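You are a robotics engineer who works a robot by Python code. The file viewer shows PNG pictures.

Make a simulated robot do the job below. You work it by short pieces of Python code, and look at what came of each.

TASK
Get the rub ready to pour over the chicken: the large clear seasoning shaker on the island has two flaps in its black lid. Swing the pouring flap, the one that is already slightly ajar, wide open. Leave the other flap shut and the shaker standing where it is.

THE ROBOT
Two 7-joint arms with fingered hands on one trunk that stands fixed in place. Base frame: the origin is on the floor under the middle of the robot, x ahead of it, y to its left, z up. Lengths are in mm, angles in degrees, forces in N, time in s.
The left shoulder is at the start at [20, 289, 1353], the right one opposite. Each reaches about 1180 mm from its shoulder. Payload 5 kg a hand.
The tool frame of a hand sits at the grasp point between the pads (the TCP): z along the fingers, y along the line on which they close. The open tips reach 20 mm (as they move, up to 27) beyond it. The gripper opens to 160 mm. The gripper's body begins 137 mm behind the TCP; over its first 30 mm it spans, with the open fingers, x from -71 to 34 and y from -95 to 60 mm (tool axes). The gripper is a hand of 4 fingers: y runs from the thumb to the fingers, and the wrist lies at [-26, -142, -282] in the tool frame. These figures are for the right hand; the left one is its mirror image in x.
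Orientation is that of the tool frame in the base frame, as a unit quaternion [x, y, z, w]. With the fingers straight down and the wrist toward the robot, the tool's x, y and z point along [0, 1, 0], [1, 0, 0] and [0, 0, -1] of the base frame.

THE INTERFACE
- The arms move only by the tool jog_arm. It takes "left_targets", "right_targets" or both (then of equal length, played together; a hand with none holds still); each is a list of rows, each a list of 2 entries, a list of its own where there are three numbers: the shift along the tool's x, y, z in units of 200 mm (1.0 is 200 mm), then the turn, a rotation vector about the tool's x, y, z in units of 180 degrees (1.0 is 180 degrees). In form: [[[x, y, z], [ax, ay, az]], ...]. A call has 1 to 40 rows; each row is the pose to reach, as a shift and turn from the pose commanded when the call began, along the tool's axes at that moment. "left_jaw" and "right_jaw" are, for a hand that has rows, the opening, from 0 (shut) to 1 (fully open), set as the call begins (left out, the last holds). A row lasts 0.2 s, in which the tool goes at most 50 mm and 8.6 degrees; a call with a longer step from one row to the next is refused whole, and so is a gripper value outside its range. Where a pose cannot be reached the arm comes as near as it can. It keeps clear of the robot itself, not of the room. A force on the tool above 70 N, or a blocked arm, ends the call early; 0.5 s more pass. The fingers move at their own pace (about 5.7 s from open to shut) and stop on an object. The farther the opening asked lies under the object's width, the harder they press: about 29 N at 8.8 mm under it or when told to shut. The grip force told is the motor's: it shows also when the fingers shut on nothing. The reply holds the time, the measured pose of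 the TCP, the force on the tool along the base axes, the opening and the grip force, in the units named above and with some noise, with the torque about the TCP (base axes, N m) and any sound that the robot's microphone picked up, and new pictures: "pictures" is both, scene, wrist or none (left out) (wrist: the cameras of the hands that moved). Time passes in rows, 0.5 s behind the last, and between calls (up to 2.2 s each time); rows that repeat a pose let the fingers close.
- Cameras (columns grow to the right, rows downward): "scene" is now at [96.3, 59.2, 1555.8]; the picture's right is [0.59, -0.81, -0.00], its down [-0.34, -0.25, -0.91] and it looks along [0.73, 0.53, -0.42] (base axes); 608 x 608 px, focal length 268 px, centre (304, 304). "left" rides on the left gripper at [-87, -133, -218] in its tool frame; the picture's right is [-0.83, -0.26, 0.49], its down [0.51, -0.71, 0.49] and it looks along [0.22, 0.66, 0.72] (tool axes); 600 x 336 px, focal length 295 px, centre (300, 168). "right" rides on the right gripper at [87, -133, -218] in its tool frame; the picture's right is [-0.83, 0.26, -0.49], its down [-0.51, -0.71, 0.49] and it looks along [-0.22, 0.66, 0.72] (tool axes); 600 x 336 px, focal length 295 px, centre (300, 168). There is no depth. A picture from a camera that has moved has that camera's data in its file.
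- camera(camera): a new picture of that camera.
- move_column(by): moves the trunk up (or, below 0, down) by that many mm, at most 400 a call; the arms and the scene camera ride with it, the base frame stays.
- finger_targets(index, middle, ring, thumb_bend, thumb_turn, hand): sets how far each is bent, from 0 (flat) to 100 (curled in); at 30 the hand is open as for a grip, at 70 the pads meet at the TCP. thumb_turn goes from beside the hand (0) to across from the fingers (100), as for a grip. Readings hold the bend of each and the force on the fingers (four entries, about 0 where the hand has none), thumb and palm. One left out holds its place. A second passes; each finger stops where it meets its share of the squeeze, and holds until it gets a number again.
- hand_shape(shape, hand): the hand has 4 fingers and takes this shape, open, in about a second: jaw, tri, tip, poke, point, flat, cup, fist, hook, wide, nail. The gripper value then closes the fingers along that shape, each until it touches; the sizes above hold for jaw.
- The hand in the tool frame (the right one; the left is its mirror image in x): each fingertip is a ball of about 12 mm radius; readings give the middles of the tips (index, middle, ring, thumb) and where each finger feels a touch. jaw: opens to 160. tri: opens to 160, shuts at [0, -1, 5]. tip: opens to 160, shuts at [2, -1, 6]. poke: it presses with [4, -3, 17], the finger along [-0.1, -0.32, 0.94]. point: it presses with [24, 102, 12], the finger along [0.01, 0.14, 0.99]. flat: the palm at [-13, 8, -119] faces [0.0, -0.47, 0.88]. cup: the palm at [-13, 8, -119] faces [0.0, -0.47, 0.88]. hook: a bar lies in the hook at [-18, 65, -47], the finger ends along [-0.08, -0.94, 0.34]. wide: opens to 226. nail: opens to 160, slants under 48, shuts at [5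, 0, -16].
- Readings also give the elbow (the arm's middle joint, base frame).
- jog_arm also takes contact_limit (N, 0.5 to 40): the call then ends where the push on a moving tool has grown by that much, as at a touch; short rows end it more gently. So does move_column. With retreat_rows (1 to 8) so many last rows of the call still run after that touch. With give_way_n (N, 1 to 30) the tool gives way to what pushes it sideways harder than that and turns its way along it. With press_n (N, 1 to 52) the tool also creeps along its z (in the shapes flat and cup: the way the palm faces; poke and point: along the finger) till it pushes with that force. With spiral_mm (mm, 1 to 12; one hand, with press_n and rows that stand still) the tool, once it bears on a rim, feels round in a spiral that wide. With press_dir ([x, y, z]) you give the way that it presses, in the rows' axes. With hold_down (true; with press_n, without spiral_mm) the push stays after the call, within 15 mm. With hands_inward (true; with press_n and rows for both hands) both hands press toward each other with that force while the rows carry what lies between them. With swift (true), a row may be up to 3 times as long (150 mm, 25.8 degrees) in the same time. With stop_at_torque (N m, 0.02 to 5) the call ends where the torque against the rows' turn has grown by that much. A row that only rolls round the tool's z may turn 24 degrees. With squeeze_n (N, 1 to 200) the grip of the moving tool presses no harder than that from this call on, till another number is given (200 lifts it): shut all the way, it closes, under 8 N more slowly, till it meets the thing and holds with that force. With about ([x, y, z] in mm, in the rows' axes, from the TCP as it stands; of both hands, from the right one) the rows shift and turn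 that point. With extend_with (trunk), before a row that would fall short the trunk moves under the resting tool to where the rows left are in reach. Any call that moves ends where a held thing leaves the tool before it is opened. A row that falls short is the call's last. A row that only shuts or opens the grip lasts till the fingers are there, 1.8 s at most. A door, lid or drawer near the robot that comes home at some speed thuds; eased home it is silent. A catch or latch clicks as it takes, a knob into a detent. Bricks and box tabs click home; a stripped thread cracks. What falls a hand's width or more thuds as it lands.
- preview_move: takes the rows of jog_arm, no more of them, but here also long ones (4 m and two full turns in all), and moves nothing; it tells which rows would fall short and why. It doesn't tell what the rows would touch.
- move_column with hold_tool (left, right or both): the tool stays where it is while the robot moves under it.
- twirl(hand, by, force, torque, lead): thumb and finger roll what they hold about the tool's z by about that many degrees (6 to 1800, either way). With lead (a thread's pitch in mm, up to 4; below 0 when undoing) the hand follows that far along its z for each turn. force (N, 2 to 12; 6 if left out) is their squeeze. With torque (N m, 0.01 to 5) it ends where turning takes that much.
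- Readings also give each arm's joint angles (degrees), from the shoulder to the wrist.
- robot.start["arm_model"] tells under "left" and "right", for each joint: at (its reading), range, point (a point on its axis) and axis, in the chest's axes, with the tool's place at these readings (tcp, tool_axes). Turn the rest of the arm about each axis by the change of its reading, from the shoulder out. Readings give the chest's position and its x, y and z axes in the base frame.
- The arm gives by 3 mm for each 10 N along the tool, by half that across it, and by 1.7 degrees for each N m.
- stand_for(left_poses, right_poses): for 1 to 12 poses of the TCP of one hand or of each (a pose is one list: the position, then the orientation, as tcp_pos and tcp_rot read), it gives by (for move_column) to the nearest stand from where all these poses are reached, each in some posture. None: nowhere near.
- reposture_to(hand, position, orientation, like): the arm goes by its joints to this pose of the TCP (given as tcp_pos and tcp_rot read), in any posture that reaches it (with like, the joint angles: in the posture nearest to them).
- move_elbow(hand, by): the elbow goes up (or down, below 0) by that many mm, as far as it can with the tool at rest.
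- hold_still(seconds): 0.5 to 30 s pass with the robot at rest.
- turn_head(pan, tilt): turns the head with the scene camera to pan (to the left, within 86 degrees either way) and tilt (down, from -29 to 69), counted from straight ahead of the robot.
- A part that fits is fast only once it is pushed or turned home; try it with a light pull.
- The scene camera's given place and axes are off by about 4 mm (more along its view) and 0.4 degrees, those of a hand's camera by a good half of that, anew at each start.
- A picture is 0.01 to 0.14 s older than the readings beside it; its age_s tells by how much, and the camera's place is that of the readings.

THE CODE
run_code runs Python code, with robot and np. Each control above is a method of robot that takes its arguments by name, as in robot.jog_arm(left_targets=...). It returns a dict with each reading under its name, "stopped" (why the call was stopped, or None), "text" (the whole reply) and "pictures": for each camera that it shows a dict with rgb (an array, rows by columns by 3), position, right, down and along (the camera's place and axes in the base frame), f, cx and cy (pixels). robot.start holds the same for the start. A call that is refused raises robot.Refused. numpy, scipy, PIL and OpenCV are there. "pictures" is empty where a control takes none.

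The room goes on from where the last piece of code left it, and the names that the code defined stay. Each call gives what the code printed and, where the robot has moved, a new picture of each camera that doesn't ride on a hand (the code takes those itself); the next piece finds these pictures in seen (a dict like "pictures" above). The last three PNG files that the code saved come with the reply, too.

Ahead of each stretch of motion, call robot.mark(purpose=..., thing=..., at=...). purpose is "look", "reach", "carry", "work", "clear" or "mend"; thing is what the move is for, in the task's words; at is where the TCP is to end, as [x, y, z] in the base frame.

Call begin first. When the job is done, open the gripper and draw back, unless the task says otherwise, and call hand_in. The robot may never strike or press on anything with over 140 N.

Request:
begin()

```text
The code runs in /workdir/runs/start0.
time_s: 0.0
left_tcp_pos: [554.9, 619.9, 1240.5]
left_tcp_rot: [0.707, 0.707, -0.001, 0.0]
left_force: [-0.1, -0.1, -0.2]
left_ft_torque: [0.04, 0.0, -0.01]
left_finger_gap: 159.8
left_grasp_force: 0.0
left_shape: jaw
left_bend: [30.0, 30.0, 30.0, 30.0, 97.0]
left_finger forces: [0.0, 0.1, 0.1, 0.1, 0.0, 0.1]
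left_fingertips: [[-11.3, 91.1, 5.0], [19.1, 92.6, 5.8], [47.4, 93.4, -0.5], [0.8, -93.0, 2.7]]
left_joint angles: [147.2, -2.9, -58.7, 110.4, -100.7, 55.7, 81.4]
left_elbow: [277.5, 296.8, 1717.5]
right_tcp_pos: [591.6, 105.4, 1182.3]
right_tcp_rot: [0.707, 0.707, -0.001, 0.001]
right_force: [0.3, -0.3, 0.2]
right_ft_torque: [0.01, 0.01, -0.02]
right_finger_gap: 159.7
right_grasp_force: 0.0
right_shape: jaw
right_bend: [30.0, 30.0, 30.0, 30.0, 97.0]
right_finger forces: [0.1, 0.1, 0.0, 0.0, 0.0, 0.0]
right_fingertips: [[11.1, 91.7, 4.9], [-19.1, 92.0, 5.8], [-47.9, 93.4, -0.3], [0.4, -93.3, 2.1]]
right_joint angles: [134.9, 3.0, 61.0, 107.0, 89.1, 60.4, -77.6]
right_elbow: [350.7, -282.9, 1658.9]
trunk travel left (down, up): [-354.0, 336.0]
chest position: [9.6, 4.6, 1350.9]
chest axes: [[1.0, -0.0002, -0.0067], [0.0002, 1.0, -0.0031], [0.0067, 0.0031, 1.0]]
head pan, tilt: [35.8, 24.5]
at 0 s; pictures: scene
```

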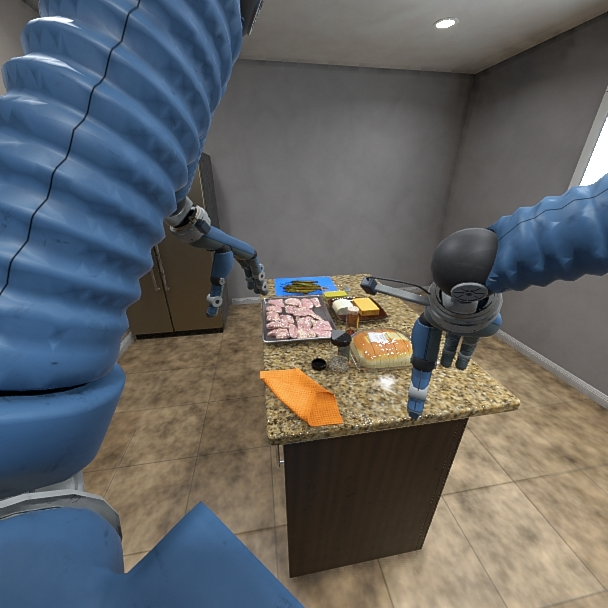

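```python
from PIL import Image
import json
print(robot.start.keys())
print(robot.start['arm_model'])
P={}
for c in ['scene','left','right']:
    r=robot.camera(camera=c)
    p=r['pictures'][c]; P[c]=p
    print(c,{k:v for k,v in p.items() if k!='rgb'})
def crop(p,box,s,name):
    im=Image.fromarray(p['rgb']).crop(box); im=im.resize((im.width*s,im.height*s),Image.LANCZOS); im.save(name)
crop(P['scene'],(290,290,400,400),9,'s.png')
crop(P['left'],(0,0,600,336),2,'l.png')
crop(P['right'],(0,0,600,336),2,'r.png')
```

```text
dict_keys(['stopped', 'text', 'time_s', 'left_tcp_pos', 'left_tcp_rot', 'left_force', 'left_ft_torque', 'left_finger_gap', 'left_grasp_force', 'left_shape', 'left_bend', 'left_finger forces', 'left_fingertips', 'left_joint angles', 'left_elbow', 'right_tcp_pos', 'right_tcp_rot', 'right_force', 'right_ft_torque', 'right_finger_gap', 'right_grasp_force', 'right_shape', 'right_bend', 'right_finger forces', 'right_fingertips', 'right_joint angles', 'right_elbow', 'trunk travel left (down, up)', 'chest position', 'chest axes', 'head pan, tilt', 'pictures', 'arm_model'])
{'left': {'at': [147.25, -2.91, -58.72, 110.36, -100.73, 55.71, 81.38], 'range': [[-66.0, 170.0], [-23.0, 147.0], [-147.0, 147.0], [2.0, 144.0], [-164.0, 164.0], [-115.0, 115.0], [-172.0, 172.0]], 'point': [[10.9, 204.1, 1.6], [10.9, 284.9, 1.9], [82.7, 277.8, 115.0], [266.0, 290.7, 370.8], [321.6, 407.5, 327.0], [390.8, 637.5, 181.8], [424.5, 637.7, 138.3]], 'axis': [[0.0, -1.0, -0.0031], [-0.8446, -0.0017, 0.5353], [-0.5346, 0.0534, -0.8434], [-0.7078, 0.517, 0.4814], [-0.2469, -0.8195, 0.5172], [-0.7821, -0.1467, -0.6057], [-0.6118, -0.0039, 0.791]], 'slides': [False, False, False, False, False, False, False], 'tcp': [536.8, 612.5, -98.5], 'tool_axes': [[0.0001, 1.0, 0.0051], [0.9999, -0.0002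, 0.0126], [0.0126, 0.0051, -0.9999]]}, 'right': {'at': [134.94, 3.01, 60.96, 107.03, 89.14, 60.38, -77.65], 'range': [[-66.0, 170.0], [-23.0, 147.0], [-147.0, 147.0], [2.0, 144.0], [-164.0, 164.0], [-115.0, 115.0], [-172.0, 172.0]], 'point': [[10.9, -212.4, 0.4], [10.9, -293.2, 0.1], [105.1, -300.5, 95.4], [338.0, -287.4, 307.0], [385.6, -167.8, 261.3], [429.2, 71.3, 120.8], [462.8, 71.5, 77.3]], 'axis': [[0.0, -1.0, -0.0031], [0.711, 0.0022, -0.7031], [0.7022, -0.0547, 0.7099], [-0.6038, 0.4828, 0.6344], [0.1552, 0.8517, -0.5005], [-0.7728, -0.2109, -0.5986], [0.6117, 0.004, -0.7911]], 'slides': [False, False, False, False, False, False, False], 'tcp': [575.1, 99.1, -159.2], 'tool_axes': [[0.0, 1.0, 0.0051], [0.9999, -0.0001, 0.0124], [0.0124, 0.005, -0.9999]]}}
scene {'position': array([  96.3,   59.2, 1555.8]), 'right': array([ 0.5851, -0.811 , -0.0014]), 'down': array([-0.3429, -0.2458, -0.9066]), 'along': array([ 0.7349,  0.5309, -0.4219]), 'f': 268.3, 'cx': 304.0, 'cy': 304.0, 'age_s': 0.027}
left {'position': array([ 419.7,  533.1, 1460.2]), 'right': array([-0.2592, -0.8349, -0.4855]), 'down': array([-0.7091,  0.5058, -0.4912]), 'along': array([ 0.6557,  0.217 , -0.7232]), 'f': 295.0, 'cx': 300.0, 'cy': 168.0, 'age_s': 0.023}
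right {'position': array([ 459. ,  193.2, 1401.8]), 'right': array([ 0.2593, -0.8331,  0.4885]), 'down': array([-0.709 , -0.5077, -0.4895]), 'along': array([ 0.6558, -0.2194, -0.7224]), 'f': 295.0, 'cx': 300.0, 'cy': 168.0, 'age_s': 0.028}
at 0 s; pictures: s.png, l.png, r.png
```

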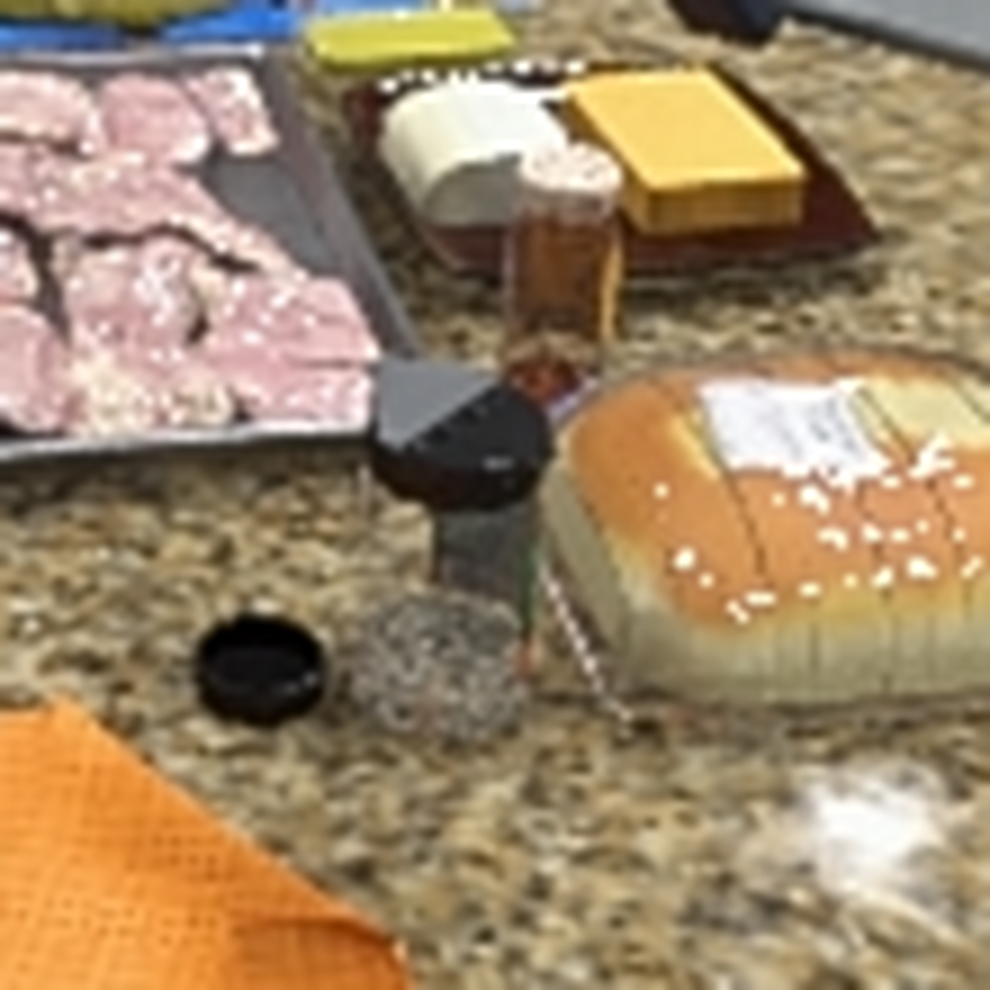

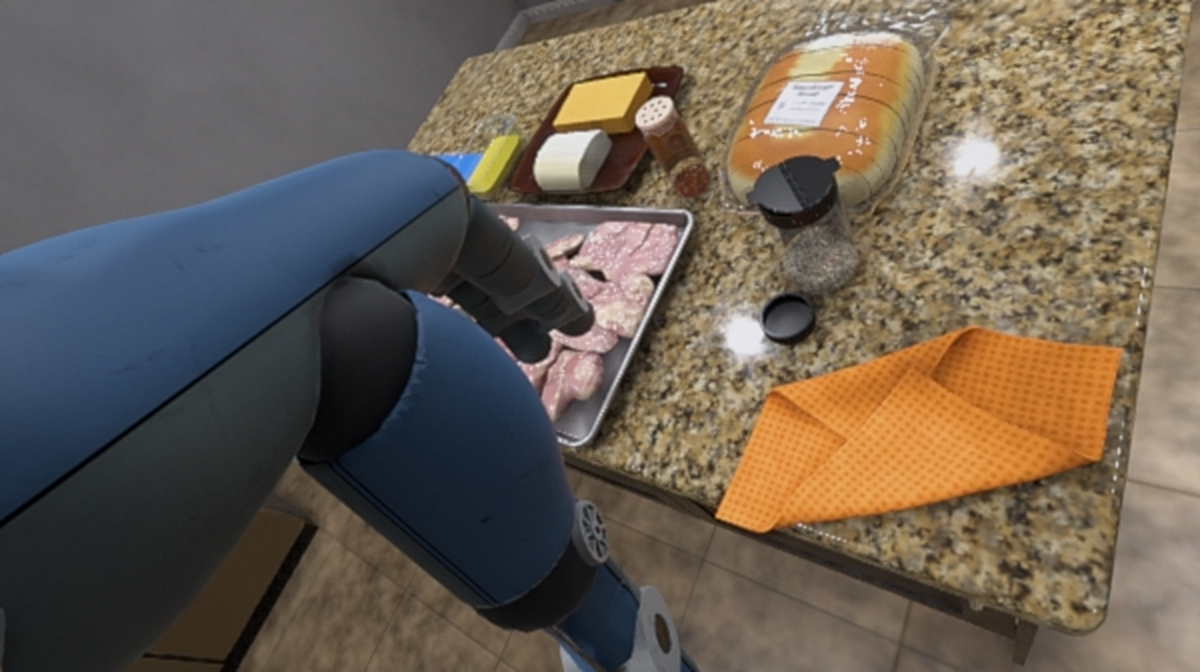

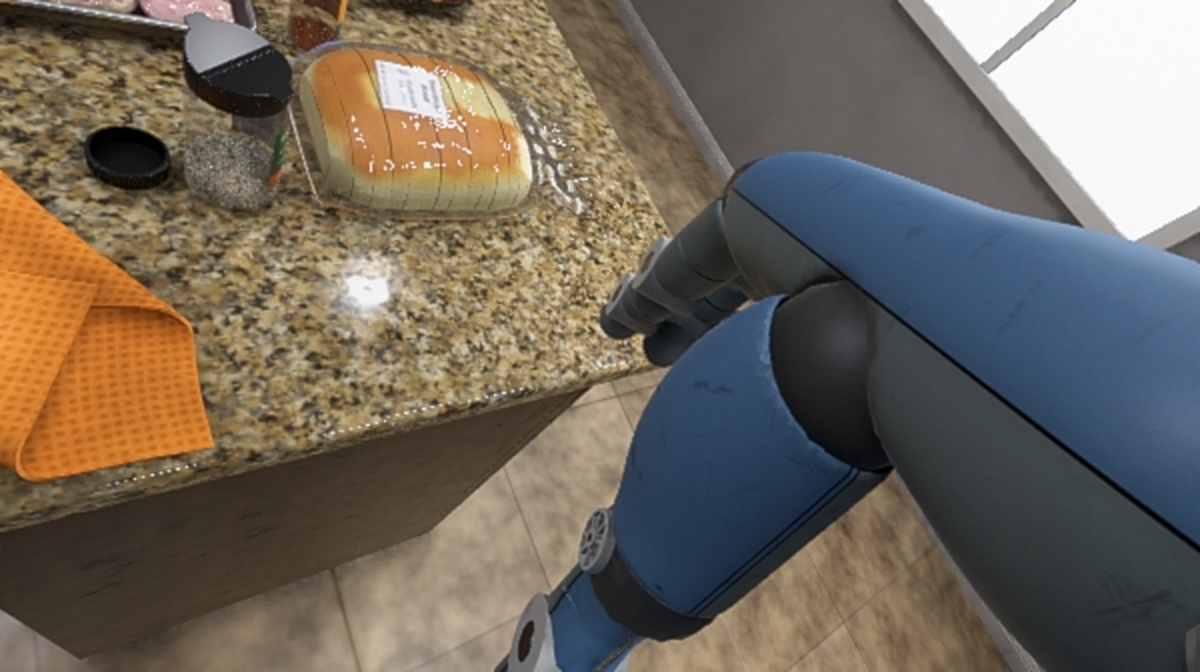

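```python
def avgpic(c,n=8):
    ps=[robot.camera(camera=c)['pictures'][c] for _ in range(n)]
    p=dict(ps[-1]); p['rgb']=np.clip(np.mean([q['rgb'].astype(float) for q in ps],0),0,255).astype(np.uint8); return p
from PIL import ImageDraw
def crop(p,box,s,name,gam=1.0,grid=10,pts=None,lines=None):
    a=(255*(p['rgb']/255.)**gam).astype(np.uint8)
    im=Image.fromarray(a).crop(box); im=im.resize((im.width*s,im.height*s),Image.BICUBIC)
    d=ImageDraw.Draw(im)
    if grid:
        for x in range((box[0]//grid+1)*grid,box[2],grid):
            d.line([((x-box[0])*s,0),((x-box[0])*s,8)],fill=(255,255,0)); d.text(((x-box[0])*s+2,8),str(x),fill=(255,255,0))
        for y in range((box[1]//grid+1)*grid,box[3],grid):
            d.line([(0,(y-box[1])*s),(8,(y-box[1])*s)],fill=(255,255,0)); d.text((10,(y-box[1])*s-4),str(y),fill=(255,255,0))
    if pts is not None:
        for q in pts:
            u,v=proj(p,q); x=(u-box[0])*s;y=(v-box[1])*s
            d.ellipse([x-2,y-2,x+2,y+2],fill=(255,0,0))
    if lines is not None:
        for L in lines:
            uv=[proj(p,q) for q in L]
            d.line([((u-box[0])*s,(v-box[1])*s) for u,v in uv],fill=(0,255,0))
    im.save(name)
def proj(p,X):
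    d=np.array(X,float)-p['position']; z=d@p['along']
    return np.array([p['cx']+p['f']*(d@p['right'])/z,p['cy']+p['f']*(d@p['down'])/z])
def ray(p,u,v):
    d=p['along']+p['right']*(u-p['cx'])/p['f']+p['down']*(v-p['cy'])/p['f']; return d/np.linalg.norm(d)
def tri(obs):
    A=np.zeros((3,3));b=np.zeros(3)
    for p,u,v in obs:
        d=ray(p,u,v);M=np.eye(3)-np.outer(d,d);A+=M;b+=M@p['position']
    X=np.linalg.solve(A,b); return X,[np.round(proj(p,X)-[u,v],1) for p,u,v in obs]
def onz(p,u,v,z):
    d=ray(p,u,v); return p['position']+d*(z-p['position'][2])/d[2]
P0={c:avgpic(c) for c in ['scene','left','right']}
crop(P0['scene'],(310,320,370,380),16,'s.png',0.7)
crop(P0['left'],(360,65,450,155),11,'l.png',0.7)
crop(P0['right'],(70,0,180,110),9,'r.png',0.7)
```

```text
at 0 s; pictures: s.png, l.png, r.png
```

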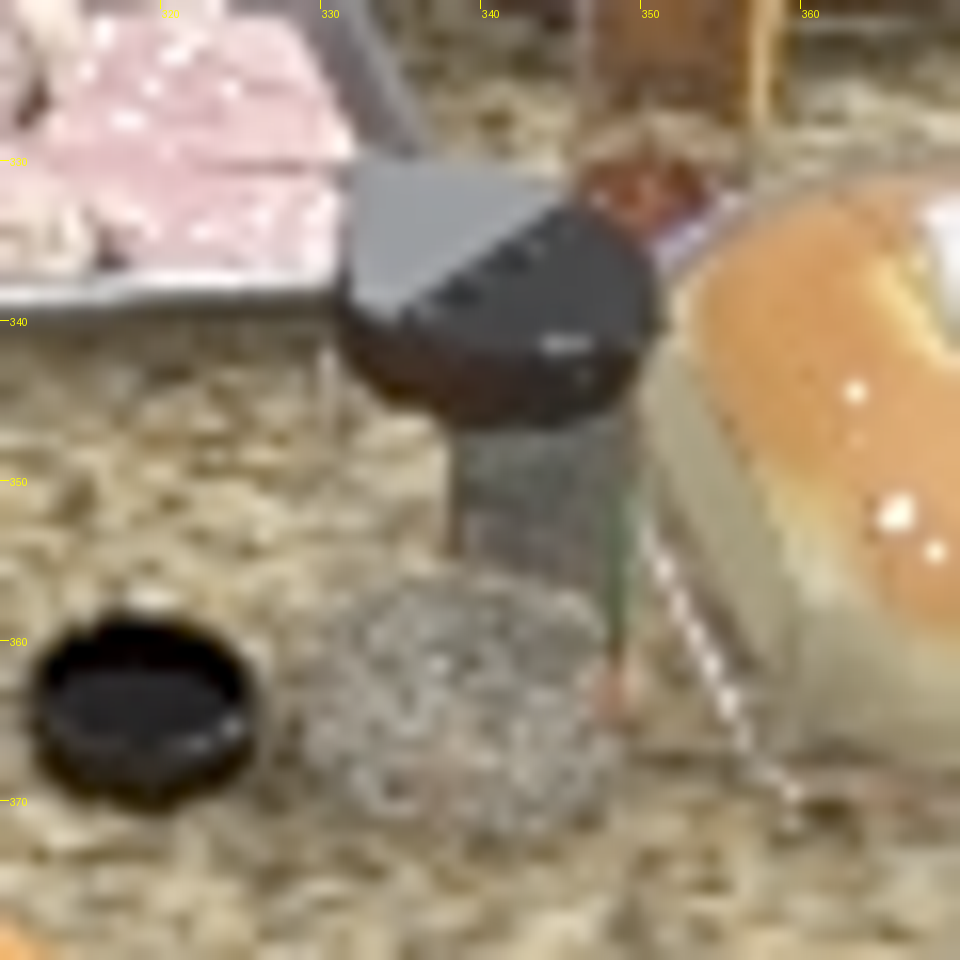

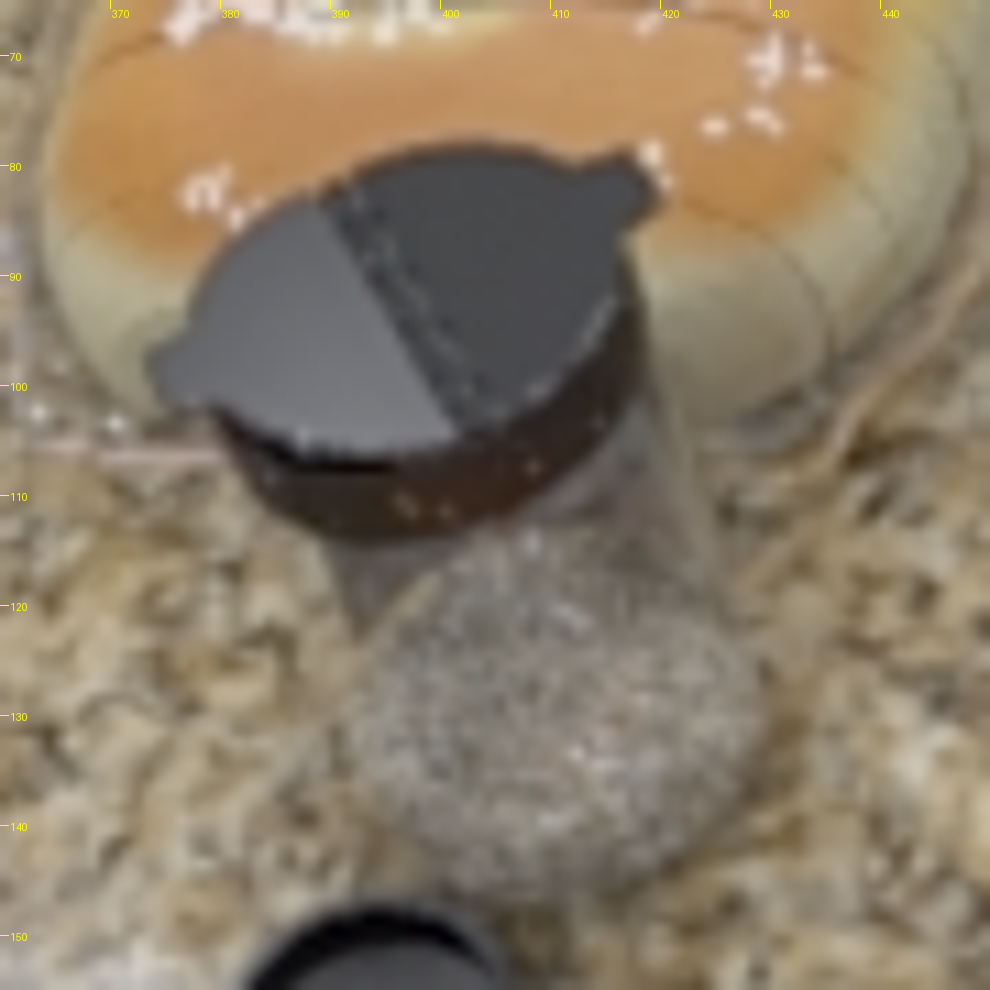

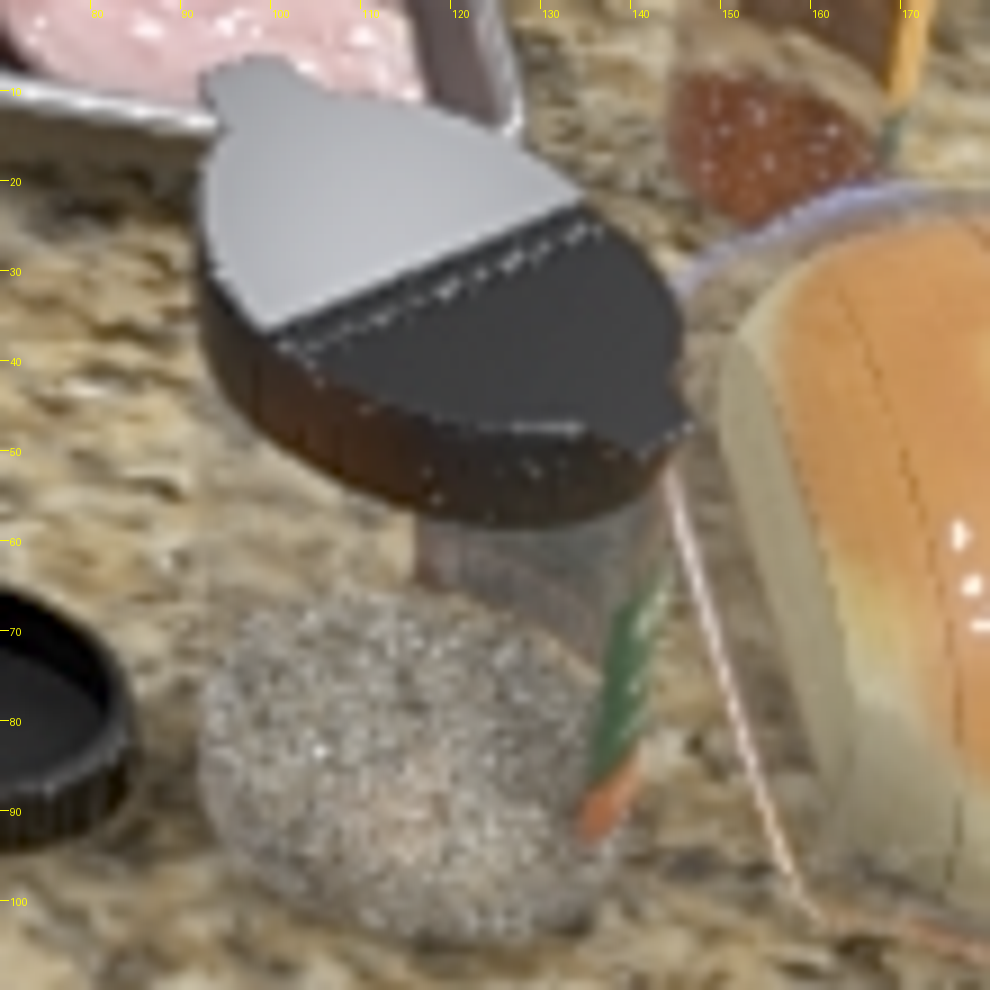

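```python
np.set_printoptions(precision=1,suppress=True)
L,Rr,S=P0['left'],P0['right'],P0['scene']
pts={}
pts['hingeFar']=tri([(L,388.6,82.7),(Rr,134.7,22.2),(S,345.6,332.4)])
pts['hingeNear']=tri([(L,401.6,104.8),(Rr,99.4,36.7),(S,334.0,339.7)])
pts['tabA_far']=tri([(L,373.4,97.3),(Rr,101.1,6.1)])
pts['tabA_near']=tri([(L,375.5,101.8),(Rr,92.2,8.3)])
pts['tabB_far']=tri([(L,417.5,78.8),(Rr,147,47.2)])
pts['tabB_near']=tri([(L,420,83.5),(Rr,141.1,50.6)])
pts['cloth1']=tri([(L,561,174),(Rr,107,223),(S,343,423)])
pts['cloth2']=tri([(L,551,229),(Rr,13,239),(S,311,426)])
pts['cap']=tri([(L,394,157),(Rr,63.5,76),(S,318.9,363.2)])
pts['base']=tri([(L,410.5,130),(Rr,115,85),(S,339,364)])
for k,v in pts.items(): print(k,v)
```

```text
hingeFar (array([ 866.8,  429.8, 1046.7]), [array([ 0. , -0.7]), array([-0.2, -1.3]), array([-0.2,  0.8])])
hingeNear (array([ 798. ,  438.3, 1047.8]), [array([ 0.2, -0.6]), array([-0.5, -1.8]), array([-0.1,  0.8])])
tabA_far (array([ 847.2,  470.2, 1052.4]), [array([-0., -0.]), array([0., 0.])])
tabA_near (array([ 831.8,  472.4, 1053.7]), [array([0.1, 0.2]), array([ 0.2, -0.2])])
tabB_far (array([ 834.7,  387.7, 1043.7]), [array([0.1, 0.3]), array([ 0.2, -0.3])])
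tabB_near (array([ 823.1,  389.8, 1041.8]), [array([0.1, 0.3]), array([ 0.2, -0.3])])
cloth1 (array([611.6, 293.5, 917.8]), [array([ 0.8, -0.2]), array([-0.4, -1.4]), array([0. , 0.6])])
cloth2 (array([545.4, 363.1, 922.6]), [array([ 0.6, -0.6]), array([ 1.9, -0.7]), array([-0.9,  0.2])])
cap (array([787.6, 490.9, 932.4]), [array([ 0.3, -0. ]), array([ 0.1, -1. ]), array([-0.1,  0.4])])
base (array([829.8, 430.6, 928.8]), [array([ 0.4, -0.2]), array([ 0.8, -1.1]), array([-0.5,  0.5])])
at 0 s; pictures: none, as the robot has not moved
```

```python
import cv2
def ortho(p,z,x0,x1,y0,y1,s,name,grid=50,gam=0.8):
    xs=np.arange(x1,x0,-1/s); ys=np.arange(y1,y0,-1/s)
    Y,X=np.meshgrid(ys,xs); D=np.stack([X,Y,np.full_like(X,z)],-1)-p['position']
    zz=D@p['along']; U=p['cx']+p['f']*(D@p['right'])/zz-0.5; V=p['cy']+p['f']*(D@p['down'])/zz-0.5
    a=(255*(p['rgb']/255.)**gam).astype(np.uint8)
    im=Image.fromarray(cv2.remap(a,U.astype(np.float32),V.astype(np.float32),cv2.INTER_CUBIC)); d=ImageDraw.Draw(im)
    for x in range(int(np.ceil(x0/grid)*grid),int(x1),grid):
        d.line([(0,(x1-x)*s),(im.width,(x1-x)*s)],fill=(0,255,255)); d.text((2,(x1-x)*s+2),'x%d'%x,fill=(255,255,0))
    for y in range(int(np.ceil(y0/grid)*grid),int(y1),grid):
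        d.line([((y1-y)*s,0),((y1-y)*s,im.height)],fill=(0,255,255)); d.text(((y1-y)*s+2,2),'y%d'%y,fill=(255,255,0))
    im.save(name)
ortho(L,917,550,1150,100,700,1.6,'l.png')
ortho(Rr,917,550,1150,100,700,1.6,'r.png')
print('label',tri([(L,402,51),(Rr,205,45),(S,378,337)]))
print('jar top',tri([(L,328,56),(S,353.3,308.5)]))
print('jar bottom',tri([(L,345,90),(Rr,156,16),(S,350.3,332)]))
print('tray corner',tri([(L,345,106),(Rr,127,14)]))
```

```text
label (array([986.8, 350.2, 994.9]), [array([ 0.2, -0.4]), array([ 1.1, -1.1]), array([-0.7,  0.8])])
jar top (array([1057.2,  494.2, 1050.6]), [array([-0.4, -1.1]), array([-0.3,  0.5])])
jar bottom (array([1059.7,  497.3,  929.5]), [array([ 0.1, -0.3]), array([-0.9, -2.1]), array([0.3, 0.9])])
tray corner (array([994.2, 520.6, 939.8]), [array([-0.1, -0.2]), array([-0.1,  0.2])])
at 0 s; pictures: l.png, r.png
```

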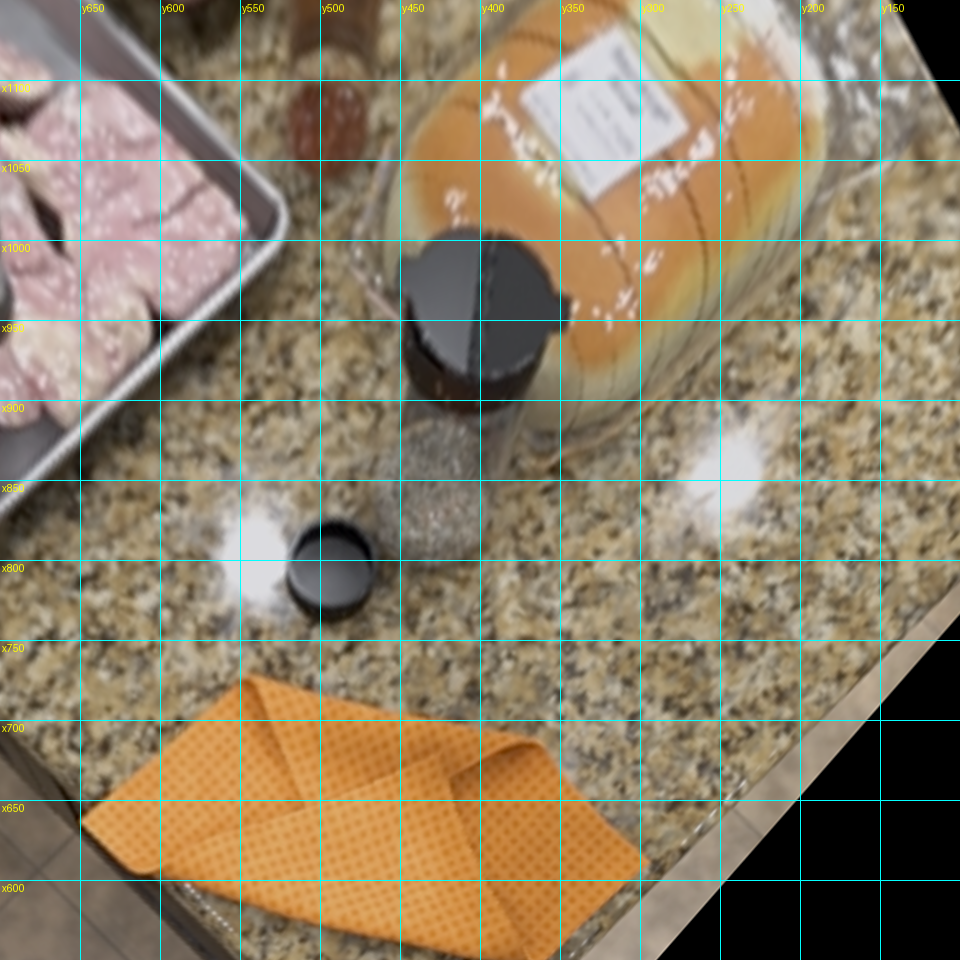

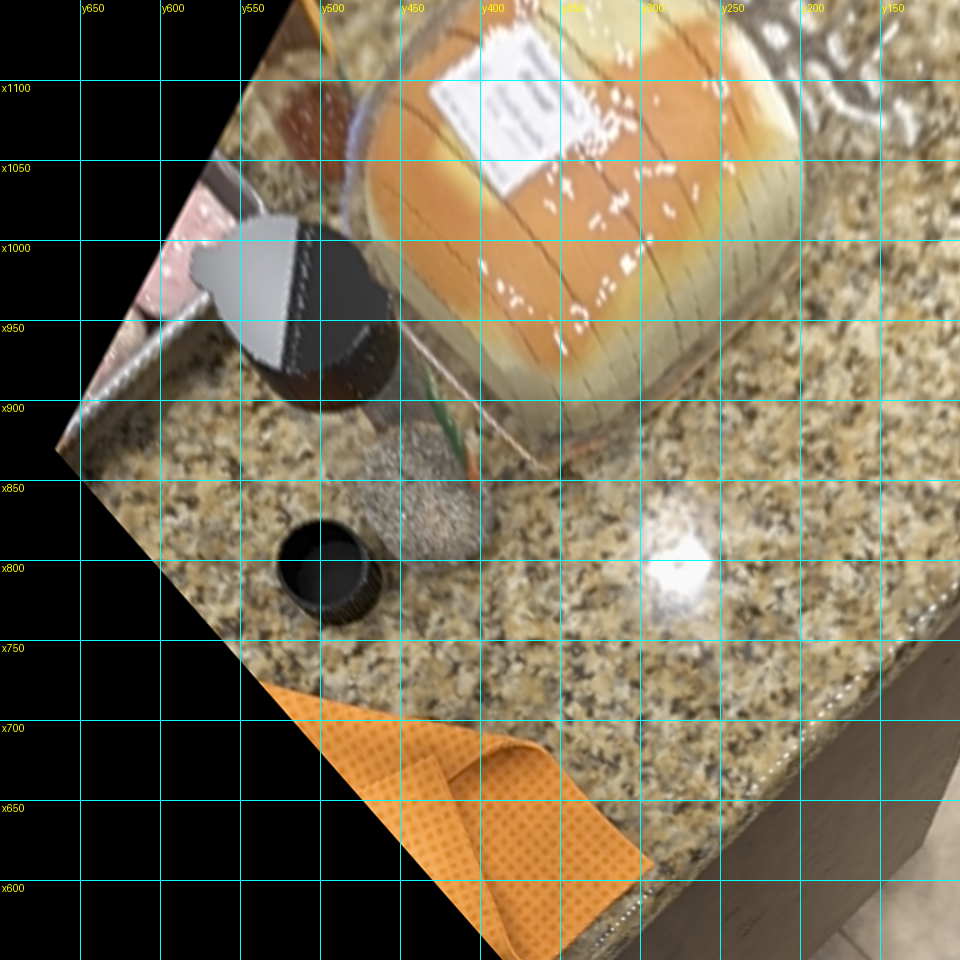

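```python
from scipy.spatial.transform import Rotation as Rot, Slerp
from scipy.optimize import least_squares
st=robot.start
def pose(r,h): return np.array(r[h+'_tcp_pos'],float),Rot.from_quat(r[h+'_tcp_rot'])
def Rgrip(a,t,roll=0):
    a,t=np.radians([a,t]); z=np.array([np.cos(a)*np.cos(t),np.sin(a)*np.cos(t),-np.sin(t)]); y=np.array([np.sin(a),-np.cos(a),0]); x=np.cross(y,z)
    return Rot.from_matrix(np.c_[x,y,z])*Rot.from_rotvec([0,0,np.radians(roll)])
def Rpalm(a,t,roll=0):
    a,t=np.radians([a,t]); z=np.array([np.cos(a)*np.cos(t),np.sin(a)*np.cos(t),-np.sin(t)]); x=np.array([-np.sin(a),np.cos(a),0]); y=np.cross(z,x)
    return Rot.from_matrix(np.c_[x,y,z])*Rot.from_rotvec([0,0,np.radians(roll)])
def rel(p0,R0,p,R): return [list(map(float,R0.inv().apply(p-p0)/200)),list(map(float,(R0.inv()*R).as_rotvec()/np.pi))]
def fk(h,q,r=st,dz=0):
    m=st['arm_model'][h]; pts=[np.array(x,float) for x in m['point']]+[np.array(m['tcp'],float)]; ax=[np.array(x,float) for x in m['axis']]; T=np.array(m['tool_axes'],float).T
    for i in range(7):
        Rj=Rot.from_rotvec(ax[i]/np.linalg.norm(ax[i])*np.radians(q[i]-m['at'][i])).as_matrix()
        for k in range(i+1,8): pts[k]=pts[i]+Rj@(pts[k]-pts[i])
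        for k in range(i+1,7): ax[k]=Rj@ax[k]
        T=Rj@T
    C=np.array(r['chest axes']).T; c=np.array(r['chest position'])+[0,0,dz]
    return [c+C@p for p in pts],Rot.from_matrix(C@T)
def ik(h,p,R,q0,r=st,dz=0):
    rg=np.array(st['arm_model'][h]['range'])
    def f(q):
        ps,T=fk(h,q,r,dz); return np.r_[ps[-1]-p,300*(T.inv()*R).as_rotvec(),0.05*(q-q0)]
    s=least_squares(f,np.clip(q0,rg[:,0]+.1,rg[:,1]-.1),bounds=(rg[:,0],rg[:,1])); return s.x,np.linalg.norm(s.fun[:6])
def interp(p0,R0,p1,R1,n):
    sl=Slerp([0,1],Rot.concatenate([R0,R1])); return [(p0+(p1-p0)*k/n,sl(k/n)) for k in range(1,n+1)]
def track(h,path,q,r=st,dz=0):
    e=0
    for p,R in path: q,e1=ik(h,p,R,np.array(q),r,dz); e=max(e,e1)
    return q,e
pR,RR=pose(st,'right'); pL,RL=pose(st,'left')
print(fk('right',st['right_joint angles'])[0][-1],pR)
C=np.array([832,430,998.])
for dz in [0,-100,-180]:
  for a,t in [(40,20),(45,20),(50,20),(55,20),(50,30)]:
    R=Rgrip(a,t); p=C-R.apply([0,0,8])
    q,e=track('right',interp(pR+[0,0,dz],RR,p,R,8),st['right_joint angles'],dz=dz)
    pv=robot.preview_move(right_targets=[rel(pR,RR,p-[0,0,dz],R)])
    print(dz,a,t,q,round(e,1),fk('right',q,dz=dz)[0][3],pv['text'][:260])
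```

```text
[ 583.8  103.5 1187.6] [ 591.6  105.4 1182.3]
0 40 20 [ 61.6 -23.   89.9  47.6 -13.   64.3  -8.8] 46.5 [ 370.7  -82.  1162.6] right hand would fall short: row 1 (row 1: joint 2 at its end (1 is at the shoulder); short by 49.0 mm and 9.0 degrees; no clear posture reaches the last pose from here; with extend_with the robot looks for a place from which the rows are in reach)
right finge
0 45 20 [ 61.9 -23.   89.8  46.1 -13.2  60.1  -9.5] 30.7 [ 371.5  -82.  1164.1] right hand would fall short: row 1 (row 1: joint 2 at its end (1 is at the shoulder); short by 30.0 mm and 6.0 degrees; no clear posture reaches the last pose from here; with extend_with the robot looks for a place from which the rows are in reach)
right finge
0 50 20 [ 62.3 -23.   89.5  44.4 -13.3  55.5 -10. ] 15.8 [ 372.7  -82.  1166.4] right hand would fall short: row 1 (row 1: joint 2 at its end (1 is at the shoulder); short by 14.0 mm and 3.0 degrees; the last pose is in reach with the trunk moved by -150.0 mm; with extend_with the robot looks for a place from which the rows are in reach)

0 55 20 [ 63.9 -23.   86.8  42.4 -11.5  50.4  -9. ] 2.1 [ 377.1  -82.1 1174.9] right hand would fall short: row 1 (row 1: joint 2 at its end (1 is at the shoulder); short by 3.0 mm and 1.0 degrees; another posture of the arm reaches the last pose; with extend_with the robot looks for a place from which the rows are in reach)
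right finger
0 50 30 [ 66.6 -23.   89.7  46.1   0.6  58.5 -22.8] 21.3 [ 385.9  -82.  1193.8] right hand would fall short: row 1 (row 1: joint 2 at its end (1 is at the shoulder); short by 25.0 mm and 4.0 degrees; no clear posture reaches the last pose from here; with extend_with the robot looks for a place from which the rows are in reach)
right finge
-100 40 20 [ 70.6 -23.   89.9  52.9  -3.5  70.3 -12. ] 34.9 [ 396.1  -82.  1119.8] right hand would fall short: row 1 (row 1: joint 2 at its end (1 is at the shoulder); short by 35.0 mm and 8.0 degrees; no clear posture reaches the last pose from here; it does with the tool turned by [4.0, 3.0, 14.0] degrees about the base axes; with extend_
-100 45 20 [ 71.  -23.   89.7  51.6  -3.2  66.4 -13.1] 18.3 [ 396.7  -82.  1121.7] right hand would fall short: row 1 (row 1: joint 2 at its end (1 is at the shoulder); short by 17.0 mm and 4.0 degrees; no clear posture reaches the last pose from here; it does with the tool turned by [4.0, 4.0, 14.0] degrees about the base axes; with extend_
-100 50 20 [ 72.4 -23.   87.7  50.1  -1.1  62.1 -13. ] 2.4 [ 399.5  -82.1 1130. ] every row is in reach
right fingertips at the last pose, as now bent (base frame): [[900.0, 372.0, 1113.0], [895.0, 364.0, 1084.0], [886.0, 352.0, 1059.0], [756.0, 486.0, 1103.0]]
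-100 55 20 [ 86.2 -23.   65.3  53.   17.1  55.4   2. ] 0.1 [ 418.   -85.  1210.9] every row is in reach
right fingertips at the last pose, as now bent (base frame): [[905.0, 378.0, 1113.0], [901.0, 370.0, 1084.0], [892.0, 357.0, 1059.0], [751.0, 479.0, 1103.0]]
-100 50 30 [ 76.3 -23.   89.5  50.6  11.1  64.3 -25.4] 11.0 [ 407.2  -82.  1157.3] right hand would fall short: row 1 (row 1: joint 2 at its end (1 is at the shoulder); short by 12.0 mm and 2.0 degrees; no clear posture reaches the last pose from here; it does with the tool turned by [5.0, 6.0, 13.0] degrees about the base axes; with extend_
-180 40 20 [ 78.9 -23.   89.9  55.7   4.9  73.7 -13.7] 30.1 [ 411.1  -82.  1094.9] right hand would fall short: row 1 (row 1: joint 2 at its end (1 is at the shoulder); short by 31.0 mm and 7.0 degrees; no clear posture reaches the last pose from here; it does with the tool turned by [4.0, 3.0, 14.0] degrees about the base axes; with extend_
-180 45 20 [ 79.2 -23.   89.6  54.5   5.6  69.9 -15. ] 13.1 [ 411.5  -82.  1097.2] right hand would fall short: row 1 (row 1: joint 2 at its end (1 is at the shoulder); short by 12.0 mm and 3.0 degrees; no clear posture reaches the last pose from here; it does with the tool turned by [4.0, 4.0, 14.0] degrees about the base axes; with extend_
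-180 50 20 [ 87.4 -23.   77.5  54.4  17.3  64.1  -7.9] 0.2 [ 418.2  -82.8 1146.3] every row is in reach
right fingertips at the last pose, as now bent (base frame): [[900.0, 372.0, 1193.0], [895.0, 364.0, 1164.0], [886.0, 352.0, 1139.0], [756.0, 486.0, 1183.0]]
-180 55 20 [ 97.7 -23.   62.2  57.7  28.7  55.1   2.9] 0.0 [ 418.7  -85.7 1209.5] every row is in reach
right fingertips at the last pose, as now bent (base frame): [[905.0, 378.0, 1193.0], [901.0, 370.0, 1164.0], [892.0, 357.0, 1139.0], [751.0, 479.0, 1183.0]]
-180 50 30 [ 84.8 -23.   89.3  52.6  20.1  67.1 -27.1] 7.4 [ 416.9  -82.  1135.3] right hand would fall short: row 1 (row 1: joint 2 at its end (1 is at the shoulder); short by 7.0 mm and 1.0 degrees; no clear posture reaches the last pose from here; it does with the tool turned by [5.0, 6.0, 13.0] degrees about the base axes; with extend_w
at 0 s; pictures: scene
```

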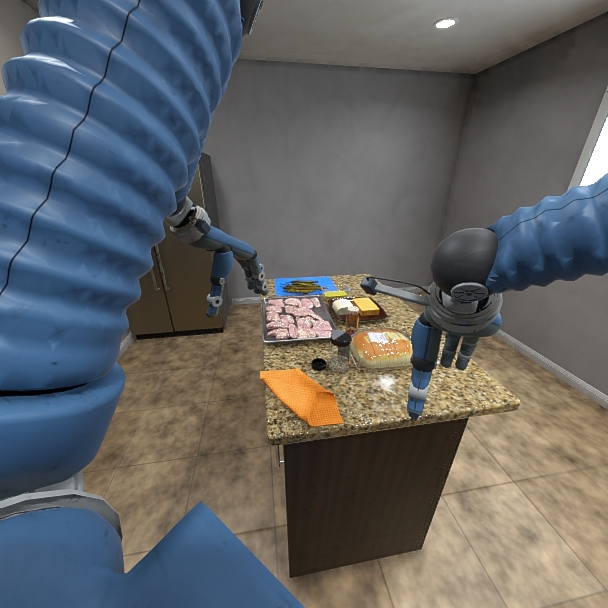

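```python
crop(P0['scene'],(320,315,440,385),9,'s.png',0.8)
crop(P0['left'],(345,0,485,150),7,'l.png',0.8)
crop(P0['right'],(85,0,295,125),5,'r.png',0.8)
```

```text
at 0 s; pictures: s.png, l.png, r.png
```

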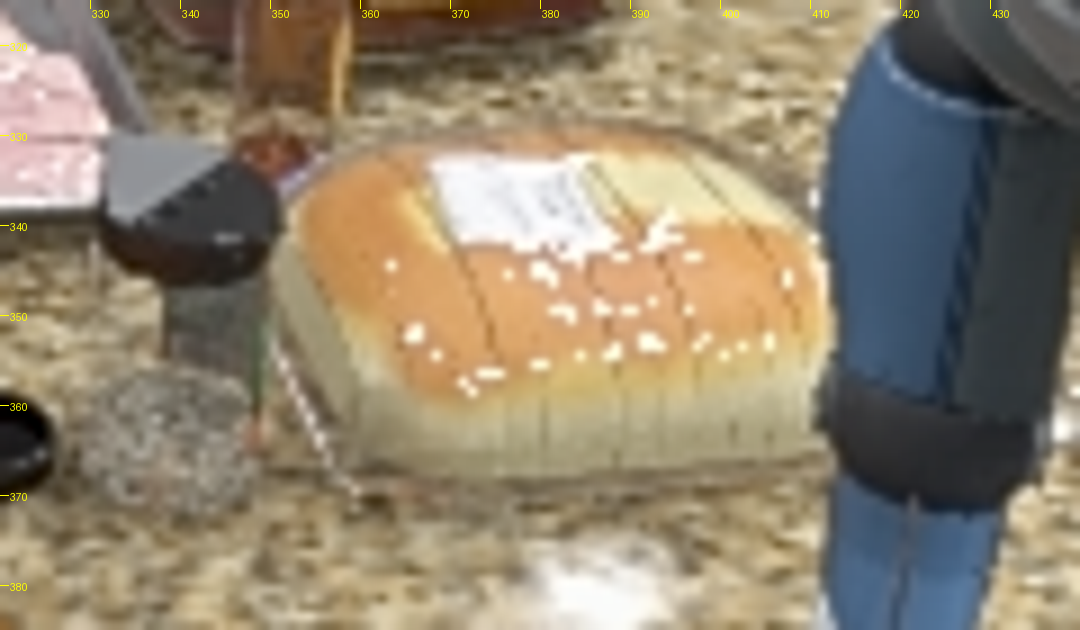

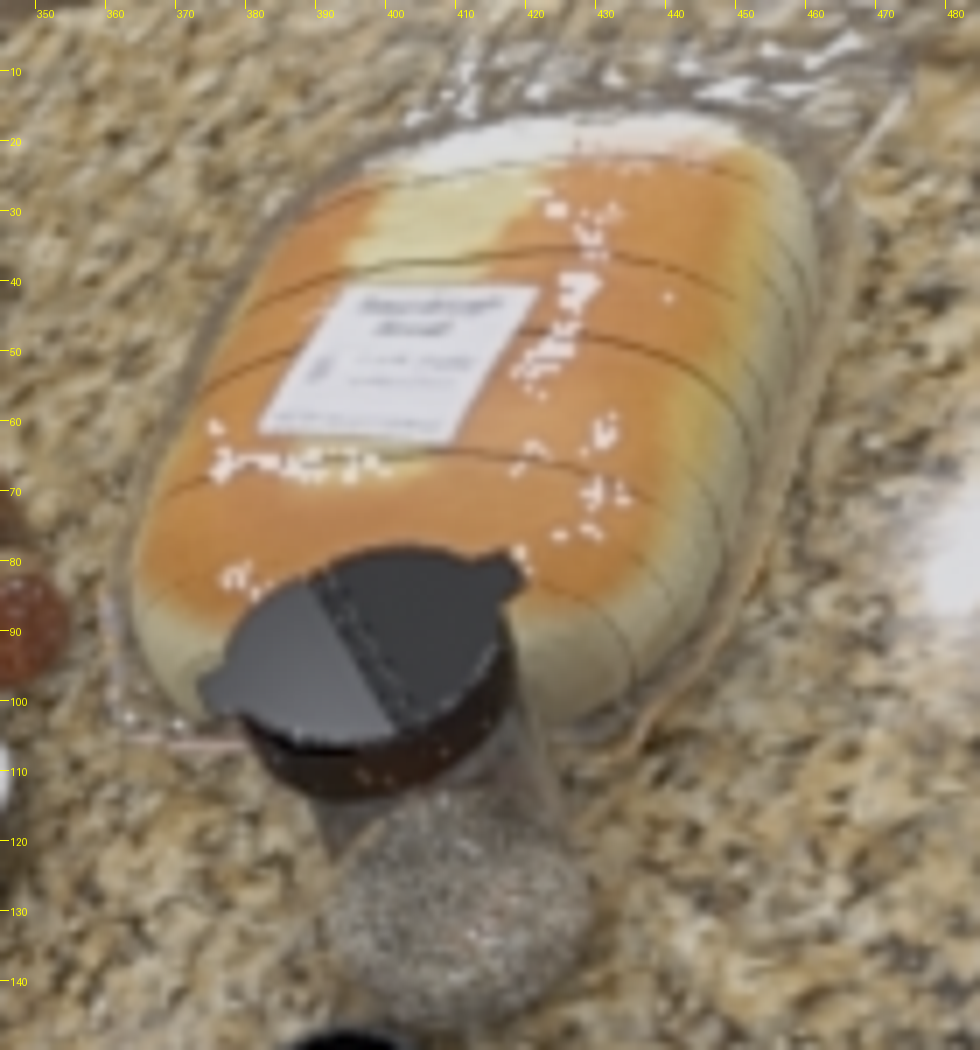

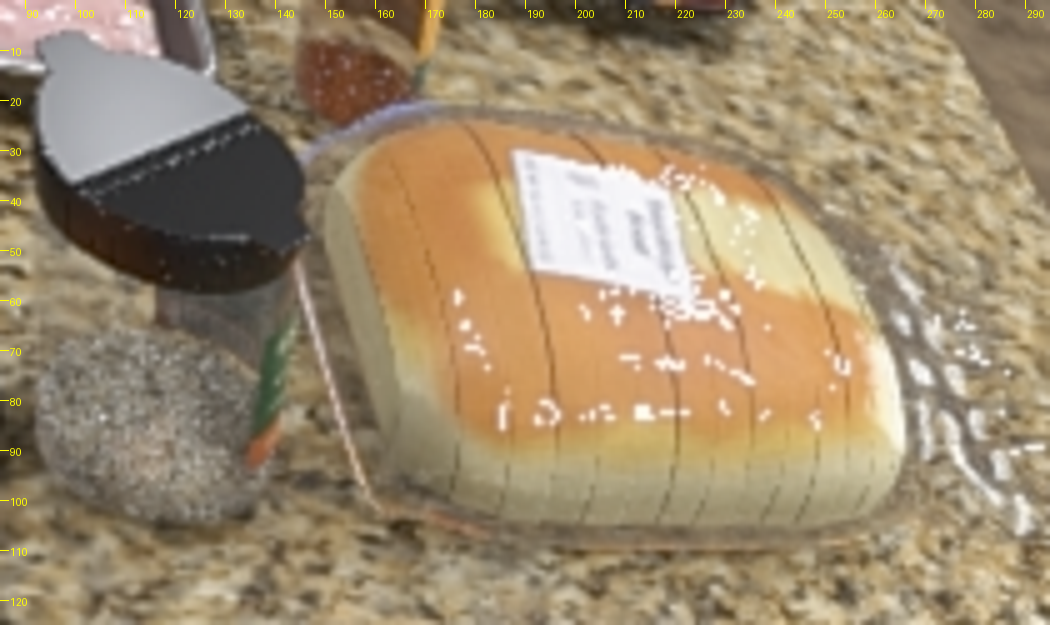

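```python
lab=[tri([(L,381.7,61.5),(Rr,187.4,29.8)]),tri([(L,409.4,63.4),(Rr,190.6,53.8)]),tri([(L,422,41),(Rr,224,59.5)])]
print(lab)
print('bag corner',tri([(L,434.5,108),(Rr,160.5,102),(S,359.5,370)]))
u=np.array([np.cos(np.radians(-47.5)),np.sin(np.radians(-47.5)),0]); w=np.array([-u[1],u[0],0]); C0=np.array([832,430,916.])
def onpl(p,uv,s):
    d=ray(p,*uv); k=(s-(p['position']-C0)@u)/(d@u); X=p['position']+k*d-C0; return np.array([X@w,X[2]])
for s in [88,94,100,106]:
    print(s,'R',np.array([onpl(Rr,x,s) for x in [(160,29),(165,39),(170,51),(174,67),(176,84),(176,97)]]).tolist().__len__(), np.array([onpl(Rr,x,s) for x in [(160,29),(165,39),(170,51),(174,67),(176,84),(176,97)]]).ravel())
    print(s,'L',np.array([onpl(L,x,s) for x in [(369,81),(376,84),(424,84),(430,87),(434,92),(435,98),(434,101)]]).ravel())
for s in [120,126,132]:
    print(s,'R',np.array([onpl(Rr,x,s) for x in [(178,24),(185,35),(191,55),(194,70),(195.5,88),(195,102)]]).ravel())
    print(s,'L',np.array([onpl(L,x,s) for x in [(368,71),(376,67),(410,64.5),(425,66),(438,71),(446,78),(447,86)]]).ravel())
# lid model overlay
def lidlines(c,phi,th,Rl=35.5,hl=20,h0=3.8,tab=42.5,tw=7.5):
    n=np.array([np.cos(np.radians(phi)),np.sin(np.radians(phi)),0]); h=np.array([n[1],-n[0],0]); Z=np.array([0,0,1.])
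    an=np.linspace(0,2*np.pi,60); circ=lambda z,r=Rl:[c+r*np.cos(a)*h+r*np.sin(a)*n+Z*z for a in an]
    d=n*np.cos(np.radians(th))+Z*np.sin(np.radians(th)); a0=np.arcsin(h0/Rl); a1=np.arccos(tw/Rl)
    o=[(Rl*np.cos(a),Rl*np.sin(a)) for a in np.linspace(a0,a1,15)]+[(tw,tab)]; o=o+[(-x,y) for x,y in o[::-1]]; o.append(o[0])
    return [[c+h*x-n*y for x,y in o],circ(-hl),circ(916-c[2]),[c+n*h0+h*x+d*(y-h0) for x,y in o]]
ll=lidlines(np.array([832.5,430,1046.]),83,11)
crop(P0['scene'],(310,320,370,380),16,'s.png',0.7,lines=ll)
crop(P0['left'],(360,65,450,155),11,'l.png',0.7,lines=ll)
crop(P0['right'],(70,0,180,110),9,'r.png',0.7,lines=ll)
```

```text
[(array([998.9, 397.3, 990.1]), [array([0.1, 0.3]), array([ 0.2, -0.3])]), (array([940.8, 358.2, 990.5]), [array([0.2, 0.4]), array([ 0.2, -0.4])]), (array([982. , 305.2, 990.7]), [array([0. , 0.1]), array([ 0., -0.])])]
bag corner (array([860.7, 360.1, 914.2]), [array([ 0.2, -0.3]), array([ 0.4, -0.7]), array([-0.3,  0.4])])
88 R 6 [109.2  57.6  70.4  67.4  31.9  73.7  -4.2  69.7 -31.8  55.2 -46.8  36.5]
88 L [117.6  63.7 103.   53.6  -7.6  53.9 -18.4  44.8 -24.1  29.4 -23.3  10.1
 -19.7  -0.2]
94 R 6 [129.   42.   88.7  52.2  48.8  58.8  11.5  54.6 -17.2  39.5 -32.7  20.2]
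94 L [122.4  57.2 107.5  47.   -4.5  47.2 -15.4  38.1 -21.3  22.5 -20.5   2.8
 -16.8  -7.5]
100 R 6 [148.7  26.5 107.   37.   65.8  43.8  27.1  39.5  -2.6  23.9 -18.6   3.9]
100 L [127.2  50.7 112.1  40.3  -1.4  40.6 -12.5  31.3 -18.4  15.5 -17.6  -4.4
 -13.9 -14.9]
106 R 6 [168.4  11.  125.3  21.8  82.7  28.9  42.7  24.4  12.    8.3  -4.5 -12.4]
106 L [131.9  44.2 116.7  33.7   1.7  34.   -9.6  24.5 -15.6   8.5 -14.7 -11.7
 -10.9 -22.3]
120 R [111.3  75.   64.2  88.9  14.5  86.  -15.5  78.  -43.2  60.  -59.1  38.5]
120 L [133.7  63.3 108.7  75.2  27.7  78.7  -2.9  72.8 -26.8  57.5 -40.   36.8
 -39.1  12.3]
126 R [127.9  62.6  79.3  76.9  28.1  73.8  -2.7  65.6 -31.3  47.  -47.6  24.9]
126 L [138.4  57.2 113.1  69.3  31.   72.8   0.   66.9 -24.2  51.4 -37.6  30.3
 -36.7   5.6]
132 R [144.5  50.1  94.5  64.8  41.8  61.7  10.   53.2 -19.4  34.1 -36.2  11.4]
132 L [143.   51.1 117.4  63.3  34.3  66.9   2.9  60.9 -21.6  45.2 -35.1  23.9
 -34.2  -1.1]
at 0 s; pictures: s.png, l.png, r.png
```

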